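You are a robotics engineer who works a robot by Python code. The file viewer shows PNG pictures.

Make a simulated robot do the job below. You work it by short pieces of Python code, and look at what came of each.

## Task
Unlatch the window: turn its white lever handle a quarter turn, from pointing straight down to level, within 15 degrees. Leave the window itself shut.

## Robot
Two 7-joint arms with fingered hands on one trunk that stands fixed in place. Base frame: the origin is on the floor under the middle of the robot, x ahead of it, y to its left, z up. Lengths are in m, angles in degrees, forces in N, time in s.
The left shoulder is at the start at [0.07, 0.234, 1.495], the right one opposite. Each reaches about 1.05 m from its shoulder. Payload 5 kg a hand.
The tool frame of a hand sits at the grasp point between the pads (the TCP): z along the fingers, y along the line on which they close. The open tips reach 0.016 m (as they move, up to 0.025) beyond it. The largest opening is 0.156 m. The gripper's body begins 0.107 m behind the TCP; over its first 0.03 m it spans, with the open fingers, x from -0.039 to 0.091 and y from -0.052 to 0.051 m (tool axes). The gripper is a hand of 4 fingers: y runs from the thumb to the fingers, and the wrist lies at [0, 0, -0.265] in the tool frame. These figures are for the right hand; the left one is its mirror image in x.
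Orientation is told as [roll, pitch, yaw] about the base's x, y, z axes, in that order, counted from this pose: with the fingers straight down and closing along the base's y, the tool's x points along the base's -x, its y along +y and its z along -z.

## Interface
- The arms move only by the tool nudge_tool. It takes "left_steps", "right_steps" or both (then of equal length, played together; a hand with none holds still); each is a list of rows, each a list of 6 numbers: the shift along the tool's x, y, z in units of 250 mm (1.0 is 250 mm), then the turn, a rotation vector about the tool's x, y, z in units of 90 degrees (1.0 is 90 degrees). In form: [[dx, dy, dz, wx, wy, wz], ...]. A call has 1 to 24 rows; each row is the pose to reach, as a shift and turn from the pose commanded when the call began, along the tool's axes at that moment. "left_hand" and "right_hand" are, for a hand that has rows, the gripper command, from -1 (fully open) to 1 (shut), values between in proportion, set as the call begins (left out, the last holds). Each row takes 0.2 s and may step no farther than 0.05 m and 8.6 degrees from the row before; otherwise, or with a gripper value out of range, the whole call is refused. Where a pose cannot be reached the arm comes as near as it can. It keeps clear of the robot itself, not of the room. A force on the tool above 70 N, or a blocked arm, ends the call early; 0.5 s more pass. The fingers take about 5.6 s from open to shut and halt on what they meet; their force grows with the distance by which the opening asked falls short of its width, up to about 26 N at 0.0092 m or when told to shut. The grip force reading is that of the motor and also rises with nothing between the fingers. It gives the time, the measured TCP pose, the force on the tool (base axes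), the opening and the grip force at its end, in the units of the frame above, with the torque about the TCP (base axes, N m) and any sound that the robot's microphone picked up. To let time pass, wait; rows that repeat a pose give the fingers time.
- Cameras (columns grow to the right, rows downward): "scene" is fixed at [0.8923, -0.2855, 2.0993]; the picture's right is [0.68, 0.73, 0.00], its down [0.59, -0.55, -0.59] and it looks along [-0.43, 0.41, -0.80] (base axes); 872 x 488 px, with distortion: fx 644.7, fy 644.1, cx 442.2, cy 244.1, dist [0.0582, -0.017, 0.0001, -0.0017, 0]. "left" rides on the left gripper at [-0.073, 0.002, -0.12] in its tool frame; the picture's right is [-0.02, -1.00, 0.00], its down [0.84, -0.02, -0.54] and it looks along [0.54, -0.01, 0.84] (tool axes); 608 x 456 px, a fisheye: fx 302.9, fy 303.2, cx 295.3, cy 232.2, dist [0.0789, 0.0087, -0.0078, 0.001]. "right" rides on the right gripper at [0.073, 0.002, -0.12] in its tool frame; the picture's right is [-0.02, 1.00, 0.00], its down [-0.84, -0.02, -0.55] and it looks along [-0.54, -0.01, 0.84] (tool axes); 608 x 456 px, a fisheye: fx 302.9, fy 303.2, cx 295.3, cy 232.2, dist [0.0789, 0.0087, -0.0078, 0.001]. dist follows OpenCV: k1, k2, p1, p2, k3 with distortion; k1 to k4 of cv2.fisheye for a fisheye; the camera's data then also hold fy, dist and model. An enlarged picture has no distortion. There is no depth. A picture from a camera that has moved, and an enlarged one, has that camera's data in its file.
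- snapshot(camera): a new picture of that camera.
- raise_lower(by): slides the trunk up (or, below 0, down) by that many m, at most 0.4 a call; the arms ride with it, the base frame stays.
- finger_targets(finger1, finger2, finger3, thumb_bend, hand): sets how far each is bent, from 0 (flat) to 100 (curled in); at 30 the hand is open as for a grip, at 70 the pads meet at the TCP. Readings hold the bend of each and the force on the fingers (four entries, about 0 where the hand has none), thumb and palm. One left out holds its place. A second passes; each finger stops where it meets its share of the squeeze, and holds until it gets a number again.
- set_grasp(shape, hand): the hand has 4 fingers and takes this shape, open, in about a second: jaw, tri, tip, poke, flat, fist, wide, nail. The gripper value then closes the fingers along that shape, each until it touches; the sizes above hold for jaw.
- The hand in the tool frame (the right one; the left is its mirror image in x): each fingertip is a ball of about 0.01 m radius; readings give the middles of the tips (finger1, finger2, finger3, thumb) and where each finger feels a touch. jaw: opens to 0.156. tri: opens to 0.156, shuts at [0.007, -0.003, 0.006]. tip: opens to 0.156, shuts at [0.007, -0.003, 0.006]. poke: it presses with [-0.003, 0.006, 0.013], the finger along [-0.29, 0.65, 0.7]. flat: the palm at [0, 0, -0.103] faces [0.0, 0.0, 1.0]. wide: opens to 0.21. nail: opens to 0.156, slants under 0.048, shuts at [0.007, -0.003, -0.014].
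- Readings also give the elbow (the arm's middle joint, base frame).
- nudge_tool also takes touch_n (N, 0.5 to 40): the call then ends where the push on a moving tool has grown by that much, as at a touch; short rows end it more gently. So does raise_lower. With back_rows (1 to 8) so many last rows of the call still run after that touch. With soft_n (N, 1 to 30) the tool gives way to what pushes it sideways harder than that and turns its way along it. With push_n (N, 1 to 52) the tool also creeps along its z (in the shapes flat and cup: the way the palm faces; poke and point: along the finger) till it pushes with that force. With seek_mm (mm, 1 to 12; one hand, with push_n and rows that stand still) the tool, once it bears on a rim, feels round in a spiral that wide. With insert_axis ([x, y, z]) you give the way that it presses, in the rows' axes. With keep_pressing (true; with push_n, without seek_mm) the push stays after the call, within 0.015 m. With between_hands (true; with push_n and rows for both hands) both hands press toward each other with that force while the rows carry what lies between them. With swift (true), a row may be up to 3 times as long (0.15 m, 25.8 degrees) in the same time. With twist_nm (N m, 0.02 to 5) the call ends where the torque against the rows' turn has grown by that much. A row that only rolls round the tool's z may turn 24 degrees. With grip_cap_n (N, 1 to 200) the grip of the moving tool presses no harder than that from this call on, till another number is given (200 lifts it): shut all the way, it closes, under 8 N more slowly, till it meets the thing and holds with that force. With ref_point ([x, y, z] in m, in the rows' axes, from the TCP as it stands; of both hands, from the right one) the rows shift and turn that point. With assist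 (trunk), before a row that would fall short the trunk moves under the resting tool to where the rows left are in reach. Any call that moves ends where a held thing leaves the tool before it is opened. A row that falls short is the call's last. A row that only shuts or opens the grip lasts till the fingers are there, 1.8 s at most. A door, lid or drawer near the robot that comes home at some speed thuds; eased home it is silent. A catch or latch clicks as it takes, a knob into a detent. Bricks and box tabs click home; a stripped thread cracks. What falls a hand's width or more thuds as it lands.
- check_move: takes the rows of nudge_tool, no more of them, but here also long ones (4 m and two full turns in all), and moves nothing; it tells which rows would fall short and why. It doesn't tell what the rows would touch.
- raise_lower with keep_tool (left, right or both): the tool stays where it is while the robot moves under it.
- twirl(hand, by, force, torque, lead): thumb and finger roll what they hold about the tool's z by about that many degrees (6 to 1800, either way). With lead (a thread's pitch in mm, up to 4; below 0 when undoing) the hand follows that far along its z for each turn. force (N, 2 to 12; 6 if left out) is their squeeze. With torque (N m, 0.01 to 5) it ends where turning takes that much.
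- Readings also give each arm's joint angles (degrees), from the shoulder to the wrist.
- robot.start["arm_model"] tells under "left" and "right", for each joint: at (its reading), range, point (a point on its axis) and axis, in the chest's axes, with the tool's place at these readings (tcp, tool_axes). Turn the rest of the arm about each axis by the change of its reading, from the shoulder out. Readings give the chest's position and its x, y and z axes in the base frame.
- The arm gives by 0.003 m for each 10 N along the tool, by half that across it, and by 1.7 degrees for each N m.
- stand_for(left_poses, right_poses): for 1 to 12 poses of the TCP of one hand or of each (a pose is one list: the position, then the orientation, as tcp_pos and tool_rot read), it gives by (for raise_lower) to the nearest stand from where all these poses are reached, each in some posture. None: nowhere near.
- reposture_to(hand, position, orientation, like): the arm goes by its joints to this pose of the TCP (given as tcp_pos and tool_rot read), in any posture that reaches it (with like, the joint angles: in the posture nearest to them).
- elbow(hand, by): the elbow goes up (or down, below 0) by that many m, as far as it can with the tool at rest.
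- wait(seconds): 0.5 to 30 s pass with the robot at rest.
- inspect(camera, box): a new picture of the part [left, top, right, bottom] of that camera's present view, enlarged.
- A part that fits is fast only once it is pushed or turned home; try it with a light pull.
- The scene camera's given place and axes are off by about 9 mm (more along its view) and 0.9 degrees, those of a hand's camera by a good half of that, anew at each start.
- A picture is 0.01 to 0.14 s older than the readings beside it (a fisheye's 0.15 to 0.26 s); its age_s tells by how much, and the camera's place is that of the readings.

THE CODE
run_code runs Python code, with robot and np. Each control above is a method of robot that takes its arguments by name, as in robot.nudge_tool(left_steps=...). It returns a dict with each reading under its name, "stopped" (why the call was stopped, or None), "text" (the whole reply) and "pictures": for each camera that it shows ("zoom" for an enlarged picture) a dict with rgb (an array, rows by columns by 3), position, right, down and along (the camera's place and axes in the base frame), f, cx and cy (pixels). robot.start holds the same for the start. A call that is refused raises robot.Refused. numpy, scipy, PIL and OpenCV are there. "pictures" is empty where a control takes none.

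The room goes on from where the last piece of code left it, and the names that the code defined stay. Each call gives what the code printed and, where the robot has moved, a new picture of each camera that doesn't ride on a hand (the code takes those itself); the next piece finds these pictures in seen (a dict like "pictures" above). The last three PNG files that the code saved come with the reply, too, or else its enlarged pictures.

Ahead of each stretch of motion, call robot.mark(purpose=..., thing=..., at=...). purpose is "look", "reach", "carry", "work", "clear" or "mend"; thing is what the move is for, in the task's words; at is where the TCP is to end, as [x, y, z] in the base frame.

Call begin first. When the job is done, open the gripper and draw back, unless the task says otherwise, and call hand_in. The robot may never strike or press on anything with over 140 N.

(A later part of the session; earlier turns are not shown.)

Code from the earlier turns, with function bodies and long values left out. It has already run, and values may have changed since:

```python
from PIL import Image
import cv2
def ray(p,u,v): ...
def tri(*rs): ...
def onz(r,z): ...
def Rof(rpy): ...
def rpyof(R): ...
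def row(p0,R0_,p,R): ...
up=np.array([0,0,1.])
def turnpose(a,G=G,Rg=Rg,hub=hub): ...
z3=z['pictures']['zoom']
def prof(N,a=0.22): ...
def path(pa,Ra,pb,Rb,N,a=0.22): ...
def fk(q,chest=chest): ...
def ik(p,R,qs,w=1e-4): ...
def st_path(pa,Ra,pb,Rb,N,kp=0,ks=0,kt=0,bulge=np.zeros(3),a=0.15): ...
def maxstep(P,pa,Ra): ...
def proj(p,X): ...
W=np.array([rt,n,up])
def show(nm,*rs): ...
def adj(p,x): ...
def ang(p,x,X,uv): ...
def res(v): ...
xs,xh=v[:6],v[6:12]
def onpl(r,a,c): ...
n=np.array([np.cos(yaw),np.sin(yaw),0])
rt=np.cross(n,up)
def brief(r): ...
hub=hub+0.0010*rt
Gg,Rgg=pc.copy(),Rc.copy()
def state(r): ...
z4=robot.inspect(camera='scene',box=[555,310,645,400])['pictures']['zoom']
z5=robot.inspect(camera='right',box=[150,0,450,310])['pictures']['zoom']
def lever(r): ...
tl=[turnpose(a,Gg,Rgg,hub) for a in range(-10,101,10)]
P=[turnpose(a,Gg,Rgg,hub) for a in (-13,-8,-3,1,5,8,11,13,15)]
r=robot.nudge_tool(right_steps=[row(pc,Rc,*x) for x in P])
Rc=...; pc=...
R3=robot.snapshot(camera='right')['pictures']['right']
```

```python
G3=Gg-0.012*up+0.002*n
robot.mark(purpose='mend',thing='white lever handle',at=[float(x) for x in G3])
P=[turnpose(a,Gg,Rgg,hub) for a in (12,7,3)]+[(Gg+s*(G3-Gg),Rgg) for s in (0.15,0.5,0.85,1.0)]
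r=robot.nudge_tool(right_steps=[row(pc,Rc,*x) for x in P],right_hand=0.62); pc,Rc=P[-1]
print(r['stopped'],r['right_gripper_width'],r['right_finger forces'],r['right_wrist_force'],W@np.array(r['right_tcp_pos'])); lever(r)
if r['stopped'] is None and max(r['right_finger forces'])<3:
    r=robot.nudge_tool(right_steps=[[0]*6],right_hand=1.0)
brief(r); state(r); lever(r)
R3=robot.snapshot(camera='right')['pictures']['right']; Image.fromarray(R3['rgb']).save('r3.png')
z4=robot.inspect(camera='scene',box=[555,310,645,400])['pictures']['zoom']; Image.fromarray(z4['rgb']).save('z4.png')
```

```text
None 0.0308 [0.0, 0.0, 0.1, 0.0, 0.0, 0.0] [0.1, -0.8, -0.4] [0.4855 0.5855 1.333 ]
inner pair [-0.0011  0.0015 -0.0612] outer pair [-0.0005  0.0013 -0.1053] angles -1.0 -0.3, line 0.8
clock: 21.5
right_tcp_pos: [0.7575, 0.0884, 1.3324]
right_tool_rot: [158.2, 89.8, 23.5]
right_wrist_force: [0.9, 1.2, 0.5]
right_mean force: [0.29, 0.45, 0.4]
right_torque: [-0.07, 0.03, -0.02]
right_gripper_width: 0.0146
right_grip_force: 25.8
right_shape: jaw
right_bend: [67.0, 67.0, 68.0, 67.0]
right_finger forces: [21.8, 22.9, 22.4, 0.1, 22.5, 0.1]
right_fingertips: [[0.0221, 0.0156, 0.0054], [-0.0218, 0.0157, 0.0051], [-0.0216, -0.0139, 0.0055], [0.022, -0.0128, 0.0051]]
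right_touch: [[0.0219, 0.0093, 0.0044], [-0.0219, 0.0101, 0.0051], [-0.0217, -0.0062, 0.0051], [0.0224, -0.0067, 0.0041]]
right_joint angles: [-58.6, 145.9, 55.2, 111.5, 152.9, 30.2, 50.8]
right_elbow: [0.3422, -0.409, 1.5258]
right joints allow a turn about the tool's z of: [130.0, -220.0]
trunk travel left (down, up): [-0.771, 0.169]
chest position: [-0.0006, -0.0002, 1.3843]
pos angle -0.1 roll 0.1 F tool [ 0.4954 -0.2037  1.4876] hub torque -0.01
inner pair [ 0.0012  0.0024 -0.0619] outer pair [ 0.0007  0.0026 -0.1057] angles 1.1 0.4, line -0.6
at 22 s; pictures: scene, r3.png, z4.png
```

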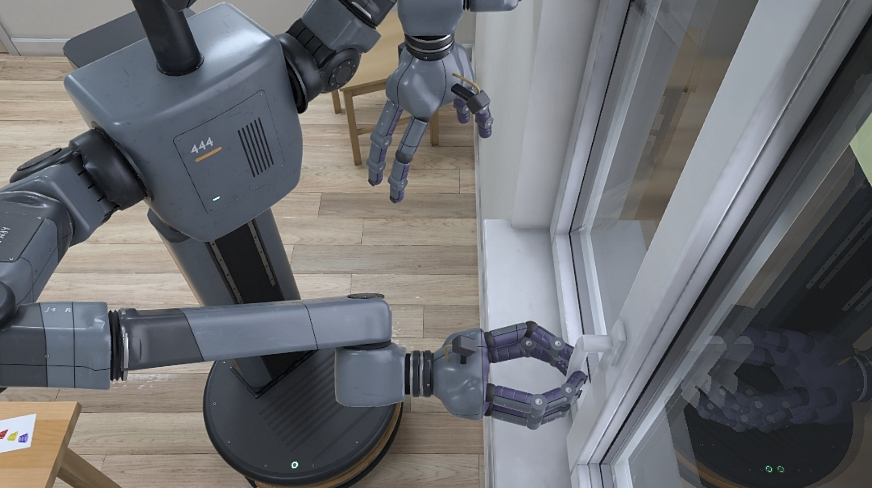

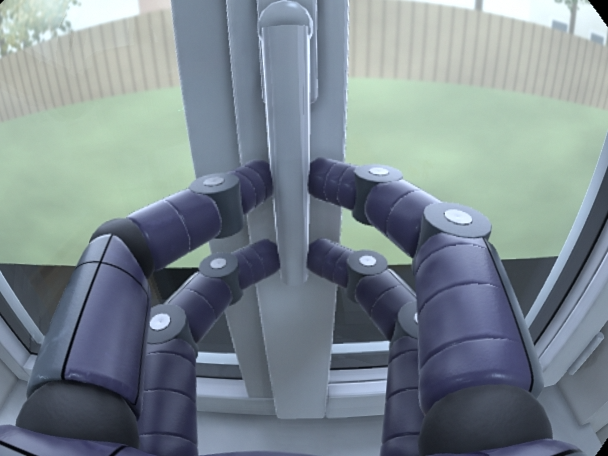

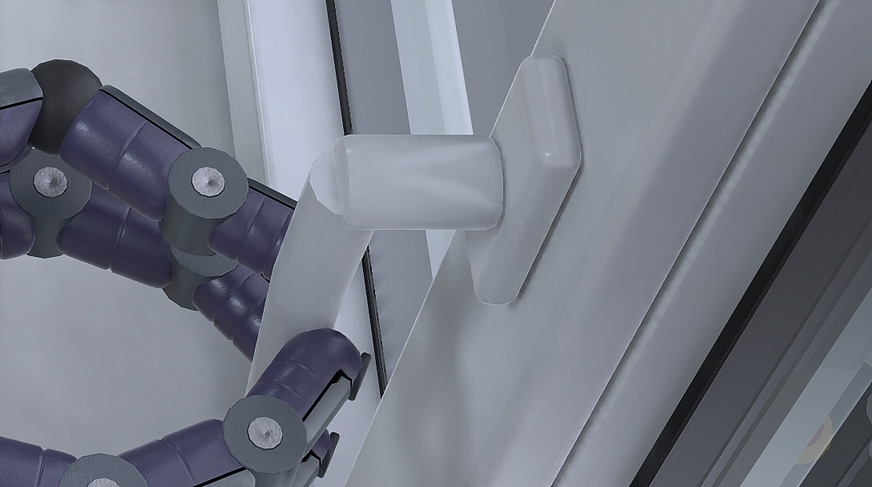

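```python
def cmd(th,lead,rl,dn):
    p,R=turnpose(-th,G3,Rgg,hub)
    return p+lead*R[:,1]+dn*n, turnpose(-(th+rl),G3,Rgg,hub)[1]
cur=np.zeros(4)
def go(tgt,N,a=0.25,**kw):
    global pc,Rc,cur,r
    tgt=np.array(tgt,float)
    P=[cmd(*(cur+s*(tgt-cur))) for s in prof(N,a)]
    r=robot.nudge_tool(right_steps=[row(pc,Rc,*x) for x in P],**kw)
    if r['stopped'] is None: pc,Rc=P[-1]; cur=tgt
    brief(r); state(r); lever(r)
robot.mark(purpose='work',thing='white lever handle',at=[float(x) for x in cmd(90,0,0,0)[0]])
go([0,0.038,8,0.003],10)
R3=robot.snapshot(camera='right')['pictures']['right']; Image.fromarray(R3['rgb']).save('r3.png')
```

```text
clock: 23.7
right_tcp_pos: [0.766, 0.0804, 1.3323]
right_tool_rot: [88.7, 82.4, -44.0]
right_wrist_force: [-24.6, 19.6, 1.4]
right_torque: [0.09, 0.11, 0.38]
right_gripper_width: 0.0159
right_grip_force: 26.2
right_shape: jaw
right_bend: [70.0, 70.0, 65.0, 65.0]
right_finger forces: [17.0, 16.0, 31.7, 0.1, 30.7, 0.0]
right_fingertips: [[0.0214, 0.0124, 0.0042], [-0.0219, 0.0095, 0.0036], [-0.022, -0.0207, 0.0059], [0.0225, -0.0178, 0.0053]]
right_touch: [[0.022, 0.0054, 0.0042], [-0.0225, 0.0031, 0.0041], [-0.0224, -0.0136, 0.0055], [0.0221, -0.0112, 0.0049]]
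right_joint angles: [-59.8, 144.5, 54.5, 109.3, 144.4, 26.9, 50.4]
right_elbow: [0.34, -0.4157, 1.5191]
right joints allow a turn about the tool's z of: [130.0, -220.0]
trunk travel left (down, up): [-0.771, 0.169]
chest position: [-0.006, 0.0058, 1.3844]
pos angle 7.8 roll 7.6 F tool [  5.5288 -30.9107  -2.2888] hub torque 2.75
inner pair [ 0.0057  0.0022 -0.0627] outer pair [ 0.0087  0.0022 -0.1066] angles 5.2 4.7, line 3.8
at 24 s; pictures: scene, r3.png
```

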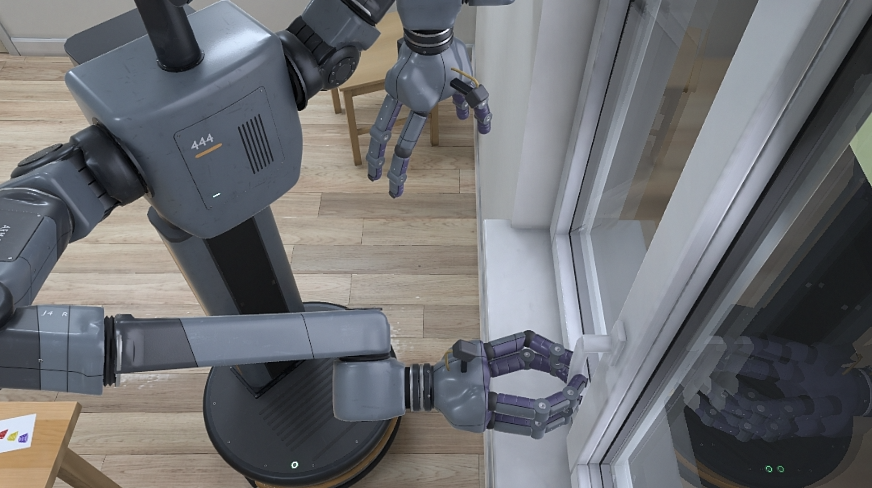

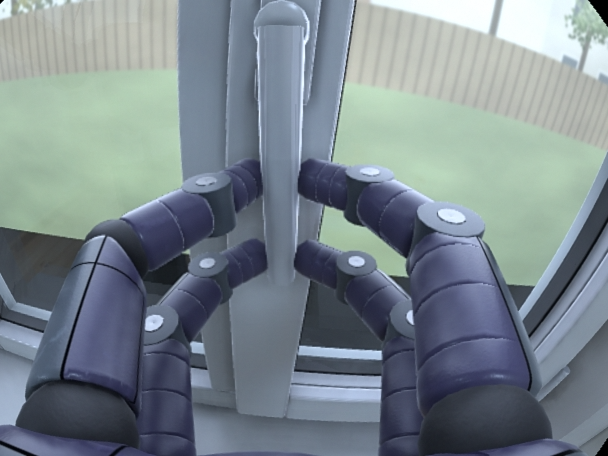

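```python
go([52,0.018,4,0.003],14,0.2)
R3=robot.snapshot(camera='right')['pictures']['right']; Image.fromarray(R3['rgb']).save('r3.png')
```

```text
clock: 26.8
right_tcp_pos: [0.8048, 0.0427, 1.3627]
right_tool_rot: [88.4, 35.8, -44.8]
right_wrist_force: [-14.2, 8.1, -18.8]
right_torque: [0.33, 0.74, 0.24]
right_gripper_width: 0.016
right_grip_force: 26.3
right_shape: jaw
right_bend: [69.0, 72.0, 63.0, 65.0]
right_finger forces: [23.1, 14.7, 33.8, 0.0, 26.4, 0.0]
right_fingertips: [[0.0214, 0.0124, 0.0042], [-0.0221, 0.0071, 0.0033], [-0.0216, -0.0215, 0.0064], [0.023, -0.0175, 0.0049]]
right_touch: [[0.0229, 0.0062, 0.0042], [-0.021, 0.0001, 0.0018], [-0.0239, -0.0172, 0.0065], [0.0221, -0.0109, 0.0052]]
right_joint angles: [-52.9, 146.1, 48.0, 105.9, 137.7, 24.5, 16.5]
right_elbow: [0.3264, -0.4087, 1.5535]
right joints allow a turn about the tool's z of: [190.0, -190.0]
trunk travel left (down, up): [-0.771, 0.169]
chest position: [-0.0007, 0.0031, 1.3862]
pos angle 50.7 roll 54.2 F tool [  1.8042 -24.59    -3.5731] hub torque 2.84
inner pair [ 0.046   0.0026 -0.0429] outer pair [ 0.079   0.0028 -0.0724] angles 47.0 47.5, line 48.2
at 27 s; pictures: scene, r3.png
```

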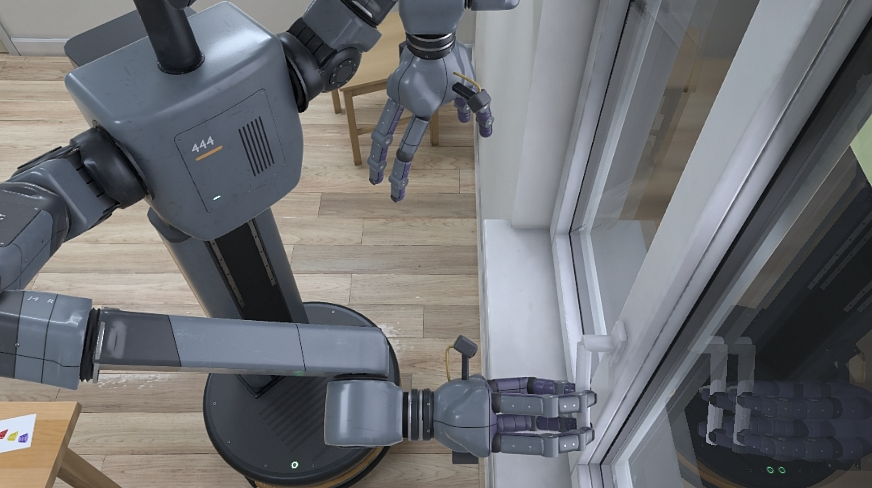

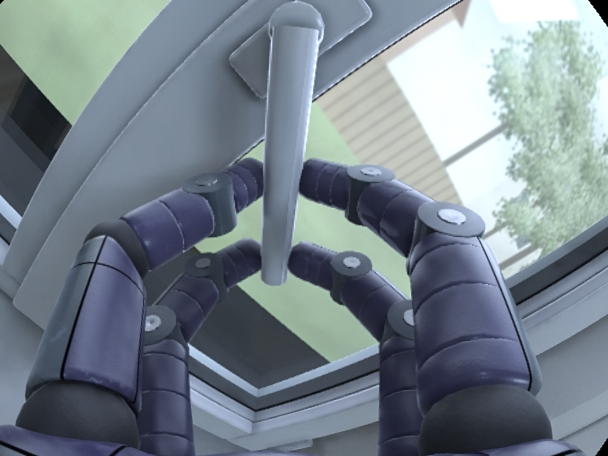

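```python
go([89,0.009,3,0.003],12,0.25)
R3=robot.snapshot(camera='right')['pictures']['right']; Image.fromarray(R3['rgb']).save('r3.png')
```

```text
clock: 29.9
right_tcp_pos: [0.8186, 0.0272, 1.4099]
right_tool_rot: [88.3, -0.4, -44.6]
right_wrist_force: [-4.5, -0.3, -26.7]
right_torque: [0.21, 0.69, 0.03]
right_gripper_width: 0.0159
right_grip_force: 25.8
right_shape: jaw
right_bend: [69.0, 72.0, 63.0, 66.0]
right_finger forces: [21.7, 15.8, 33.0, 0.0, 29.1, 0.1]
right_fingertips: [[0.0219, 0.014, 0.0039], [-0.0233, 0.0058, 0.002], [-0.0228, -0.0232, 0.0079], [0.0233, -0.0164, 0.0043]]
right_touch: [[0.0236, 0.007, 0.0042], [-0.0206, 0.0004, 0.0032], [-0.0233, -0.0182, 0.006], [0.0216, -0.01, 0.0033]]
right_joint angles: [-48.0, 146.1, 47.6, 104.2, 139.1, 20.1, -17.2]
right_elbow: [0.3103, -0.409, 1.5741]
right joints allow a turn about the tool's z of: [230.0, -150.0]
trunk travel left (down, up): [-0.771, 0.169]
chest position: [0.004, -0.0002, 1.3853]
pos angle 85.7 roll 90.4 F tool [  3.1798 -26.7668  -2.5804] hub torque 2.96
inner pair [ 0.0637  0.0009 -0.008 ] outer pair [ 0.1094  0.0017 -0.0152] angles 82.9 82.1, line 81.0
at 30 s; pictures: scene, r3.png
```

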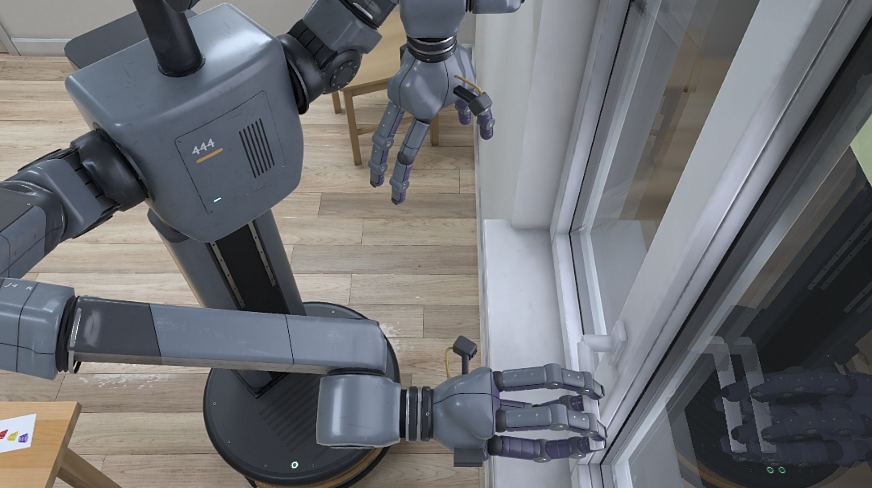

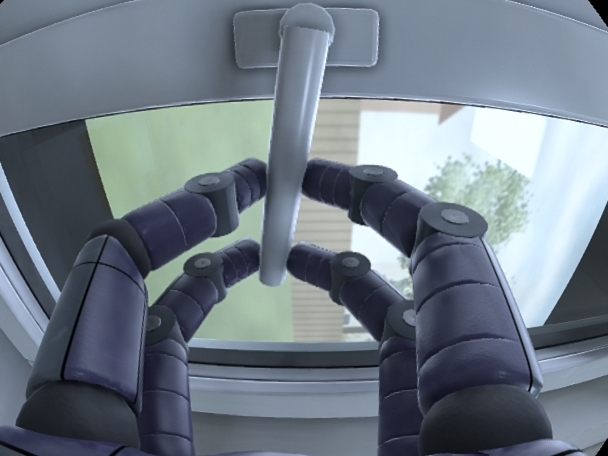

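```python
go([95,0.012,2,0.003],5,0.3)
R3=robot.snapshot(camera='right')['pictures']['right']; Image.fromarray(R3['rgb']).save('r3.png')
z4=robot.inspect(camera='scene',box=[555,310,645,400])['pictures']['zoom']; Image.fromarray(z4['rgb']).save('z4.png')
```

```text
clock: 31.1
right_tcp_pos: [0.8195, 0.0295, 1.4185]
right_tool_rot: [88.2, -5.4, -44.6]
right_wrist_force: [-2.9, -2.4, -28.5]
right_torque: [0.11, 0.52, 0.04]
right_gripper_width: 0.0159
right_grip_force: 26.3
right_shape: jaw
right_bend: [69.0, 72.0, 63.0, 66.0]
right_finger forces: [20.1, 15.9, 31.9, 0.1, 30.3, 0.0]
right_fingertips: [[0.0222, 0.013, 0.0043], [-0.0233, 0.0058, 0.002], [-0.0228, -0.0232, 0.0079], [0.0233, -0.0164, 0.0043]]
right_touch: [[0.0229, 0.0076, 0.004], [-0.021, -0.0001, 0.0026], [-0.0227, -0.0171, 0.0053], [0.0225, -0.0109, 0.0054]]
right_joint angles: [-48.0, 145.3, 49.2, 103.9, 141.8, 18.3, -25.2]
right_elbow: [0.3113, -0.4182, 1.5719]
right joints allow a turn about the tool's z of: [230.0, -150.0]
trunk travel left (down, up): [-0.771, 0.169]
chest position: [0.0037, -0.0008, 1.3859]
pos angle 91.4 roll 95.4 F tool [  3.0601 -28.4414  -2.8531] hub torque 2.88
inner pair [ 0.0628  0.0033 -0.0019] outer pair [ 0.1091  0.0039 -0.0045] angles 88.3 87.6, line 86.7
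at 31 s; pictures: scene, r3.png, z4.png
```

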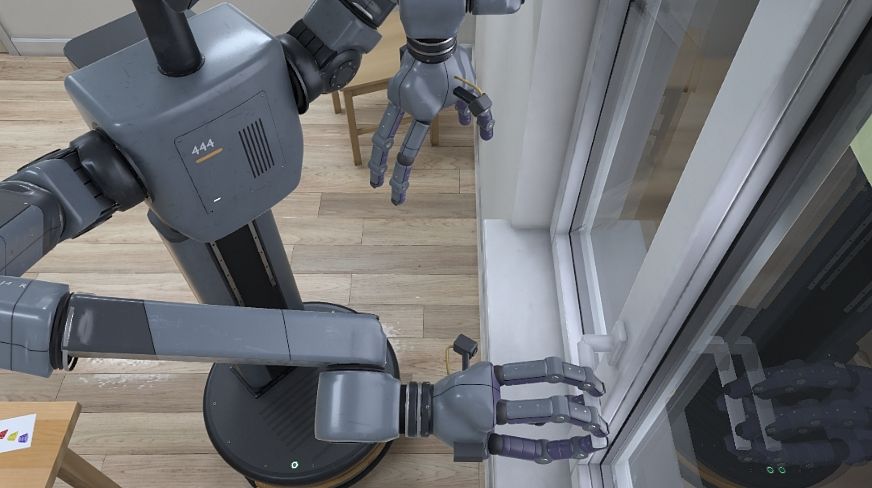

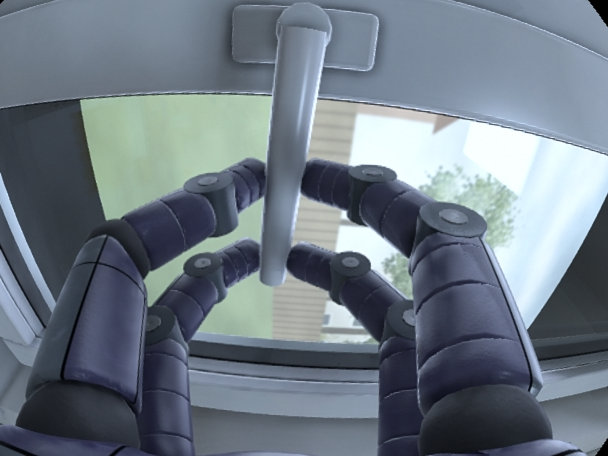

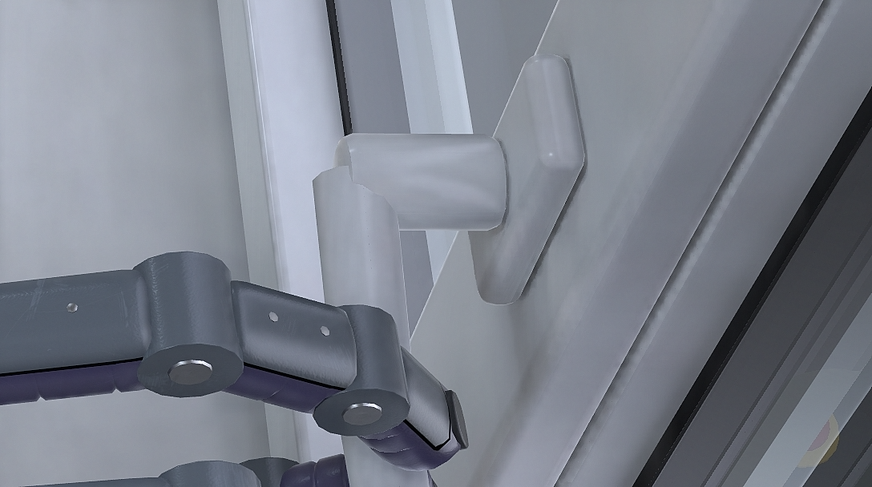

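```python
tgt=np.array([88,0,0,0.002])
P=[cmd(*(cur+s*(tgt-cur))) for s in prof(6,0.3)]
pe,Re=P[-1]
P+=path(pe,Re,pe-0.14*n,Re,14,0.35)
rows=[row(pc,Rc,*x) for x in P]
c=robot.check_move(right_steps=rows); print(c['text']); assert 'every row' in c['text']
robot.mark(purpose='clear',thing='white lever handle',at=[float(x) for x in P[-1][0]])
r=robot.nudge_tool(right_steps=rows,right_hand=-0.4); pc,Rc=P[-1]
brief(r)
R3=robot.snapshot(camera='right')['pictures']['right']; Image.fromarray(R3['rgb']).save('r3.png')
z4=robot.inspect(camera='scene',box=[555,310,645,400])['pictures']['zoom']; Image.fromarray(z4['rgb']).save('z4.png')
z6=robot.inspect(camera='right',box=[185,25,405,245])['pictures']['zoom']; Image.fromarray(z6['rgb']).save('z6.png')
```

```text
every row is in reach
right fingertips at the last pose, as now bent (base frame): [[0.706, -0.052, 1.427], [0.736, -0.084, 1.418], [0.739, -0.079, 1.389], [0.705, -0.049, 1.398]]
clock: 36.2
right_tcp_pos: [0.7184, -0.07, 1.4118]
right_tool_rot: [90.1, 2.1, -44.9]
right_wrist_force: [-0.2, -0.9, -0.3]
right_torque: [0.0, 0.02, 0.0]
right_gripper_width: 0.1069
right_grip_force: 0.2
right_shape: jaw
right_bend: [42.0, 42.0, 42.0, 43.0]
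right_finger forces: [0.0, 0.0, 0.0, 0.0, 0.0, 0.0]
right_fingertips: [[0.0219, 0.0643, 0.0051], [-0.0221, 0.0635, 0.0061], [-0.0226, -0.0641, 0.0054], [0.0217, -0.0637, 0.0058]]
right_joint angles: [-37.1, 121.4, 41.3, 124.6, 137.8, 15.7, -24.4]
right_elbow: [0.2104, -0.5234, 1.5318]
right joints allow a turn about the tool's z of: [220.0, -180.0]
trunk travel left (down, up): [-0.771, 0.169]
chest position: [0.0005, -0.0004, 1.3858]
at 36 s; pictures: scene, r3.png, z4.png, z6.png
```

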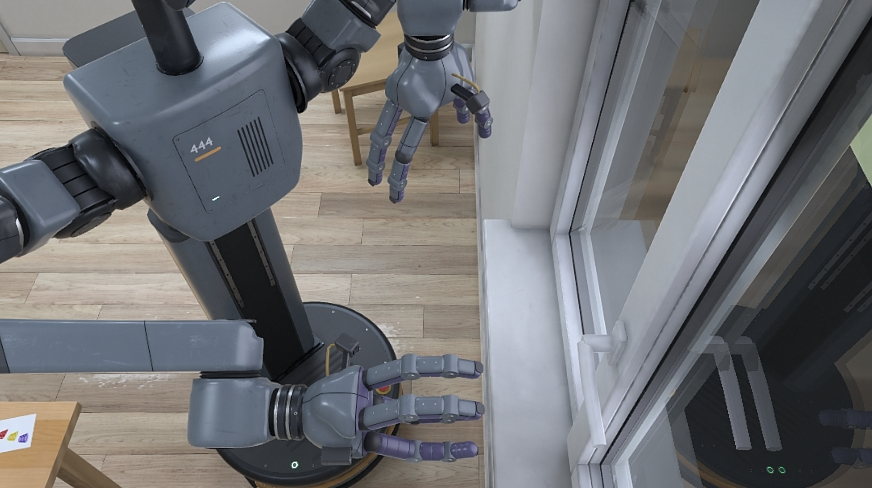

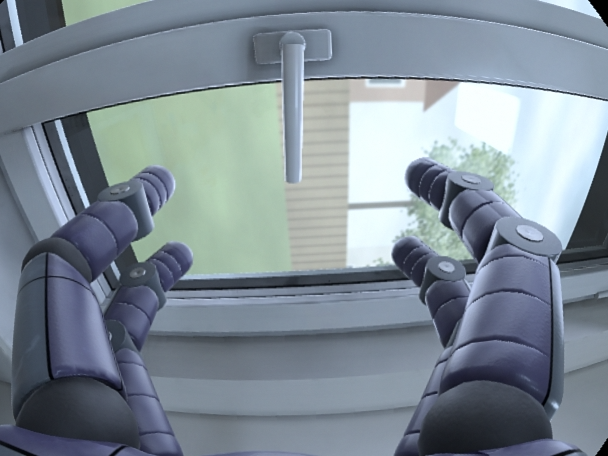

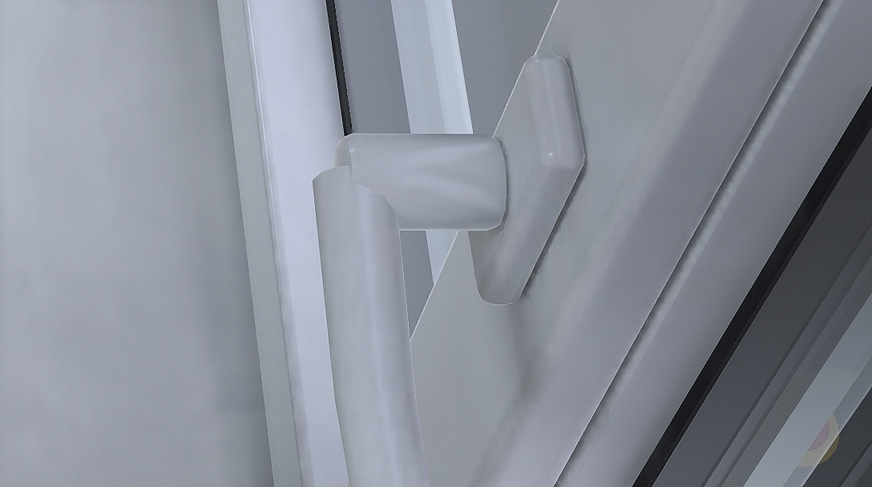

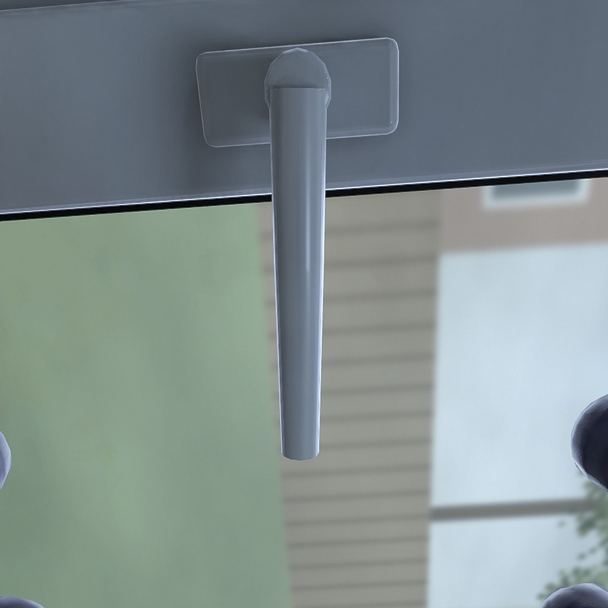

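```python
a=onpl(ray(adj(z6,xh),299,88),n,n@hub-0.007); b=onpl(ray(adj(z6,xh),300,458),n,n@hub-0.007)
print(a,b,'angle from straight down %.1f'%np.degrees(np.arctan2((b-a)@rt,-(b-a)@up)))
g=lambda p:cv2.cvtColor(p['rgb'],cv2.COLOR_RGB2GRAY).astype(np.float32)[40:200,510:620]
print('sash shift px',cv2.phaseCorrelate(g(z3),g(z4)))
```

```text
[0.7547 0.0852 1.416 ] [0.8386 0.0019 1.4083] angle from straight down 86.3
sash shift px ((-0.008035500598623457, 0.09881915679028452), 0.8582856063048044)
at 36 s; pictures: none, as the robot has not moved
```

Request:
hand_in()

```text
Handed in.
```

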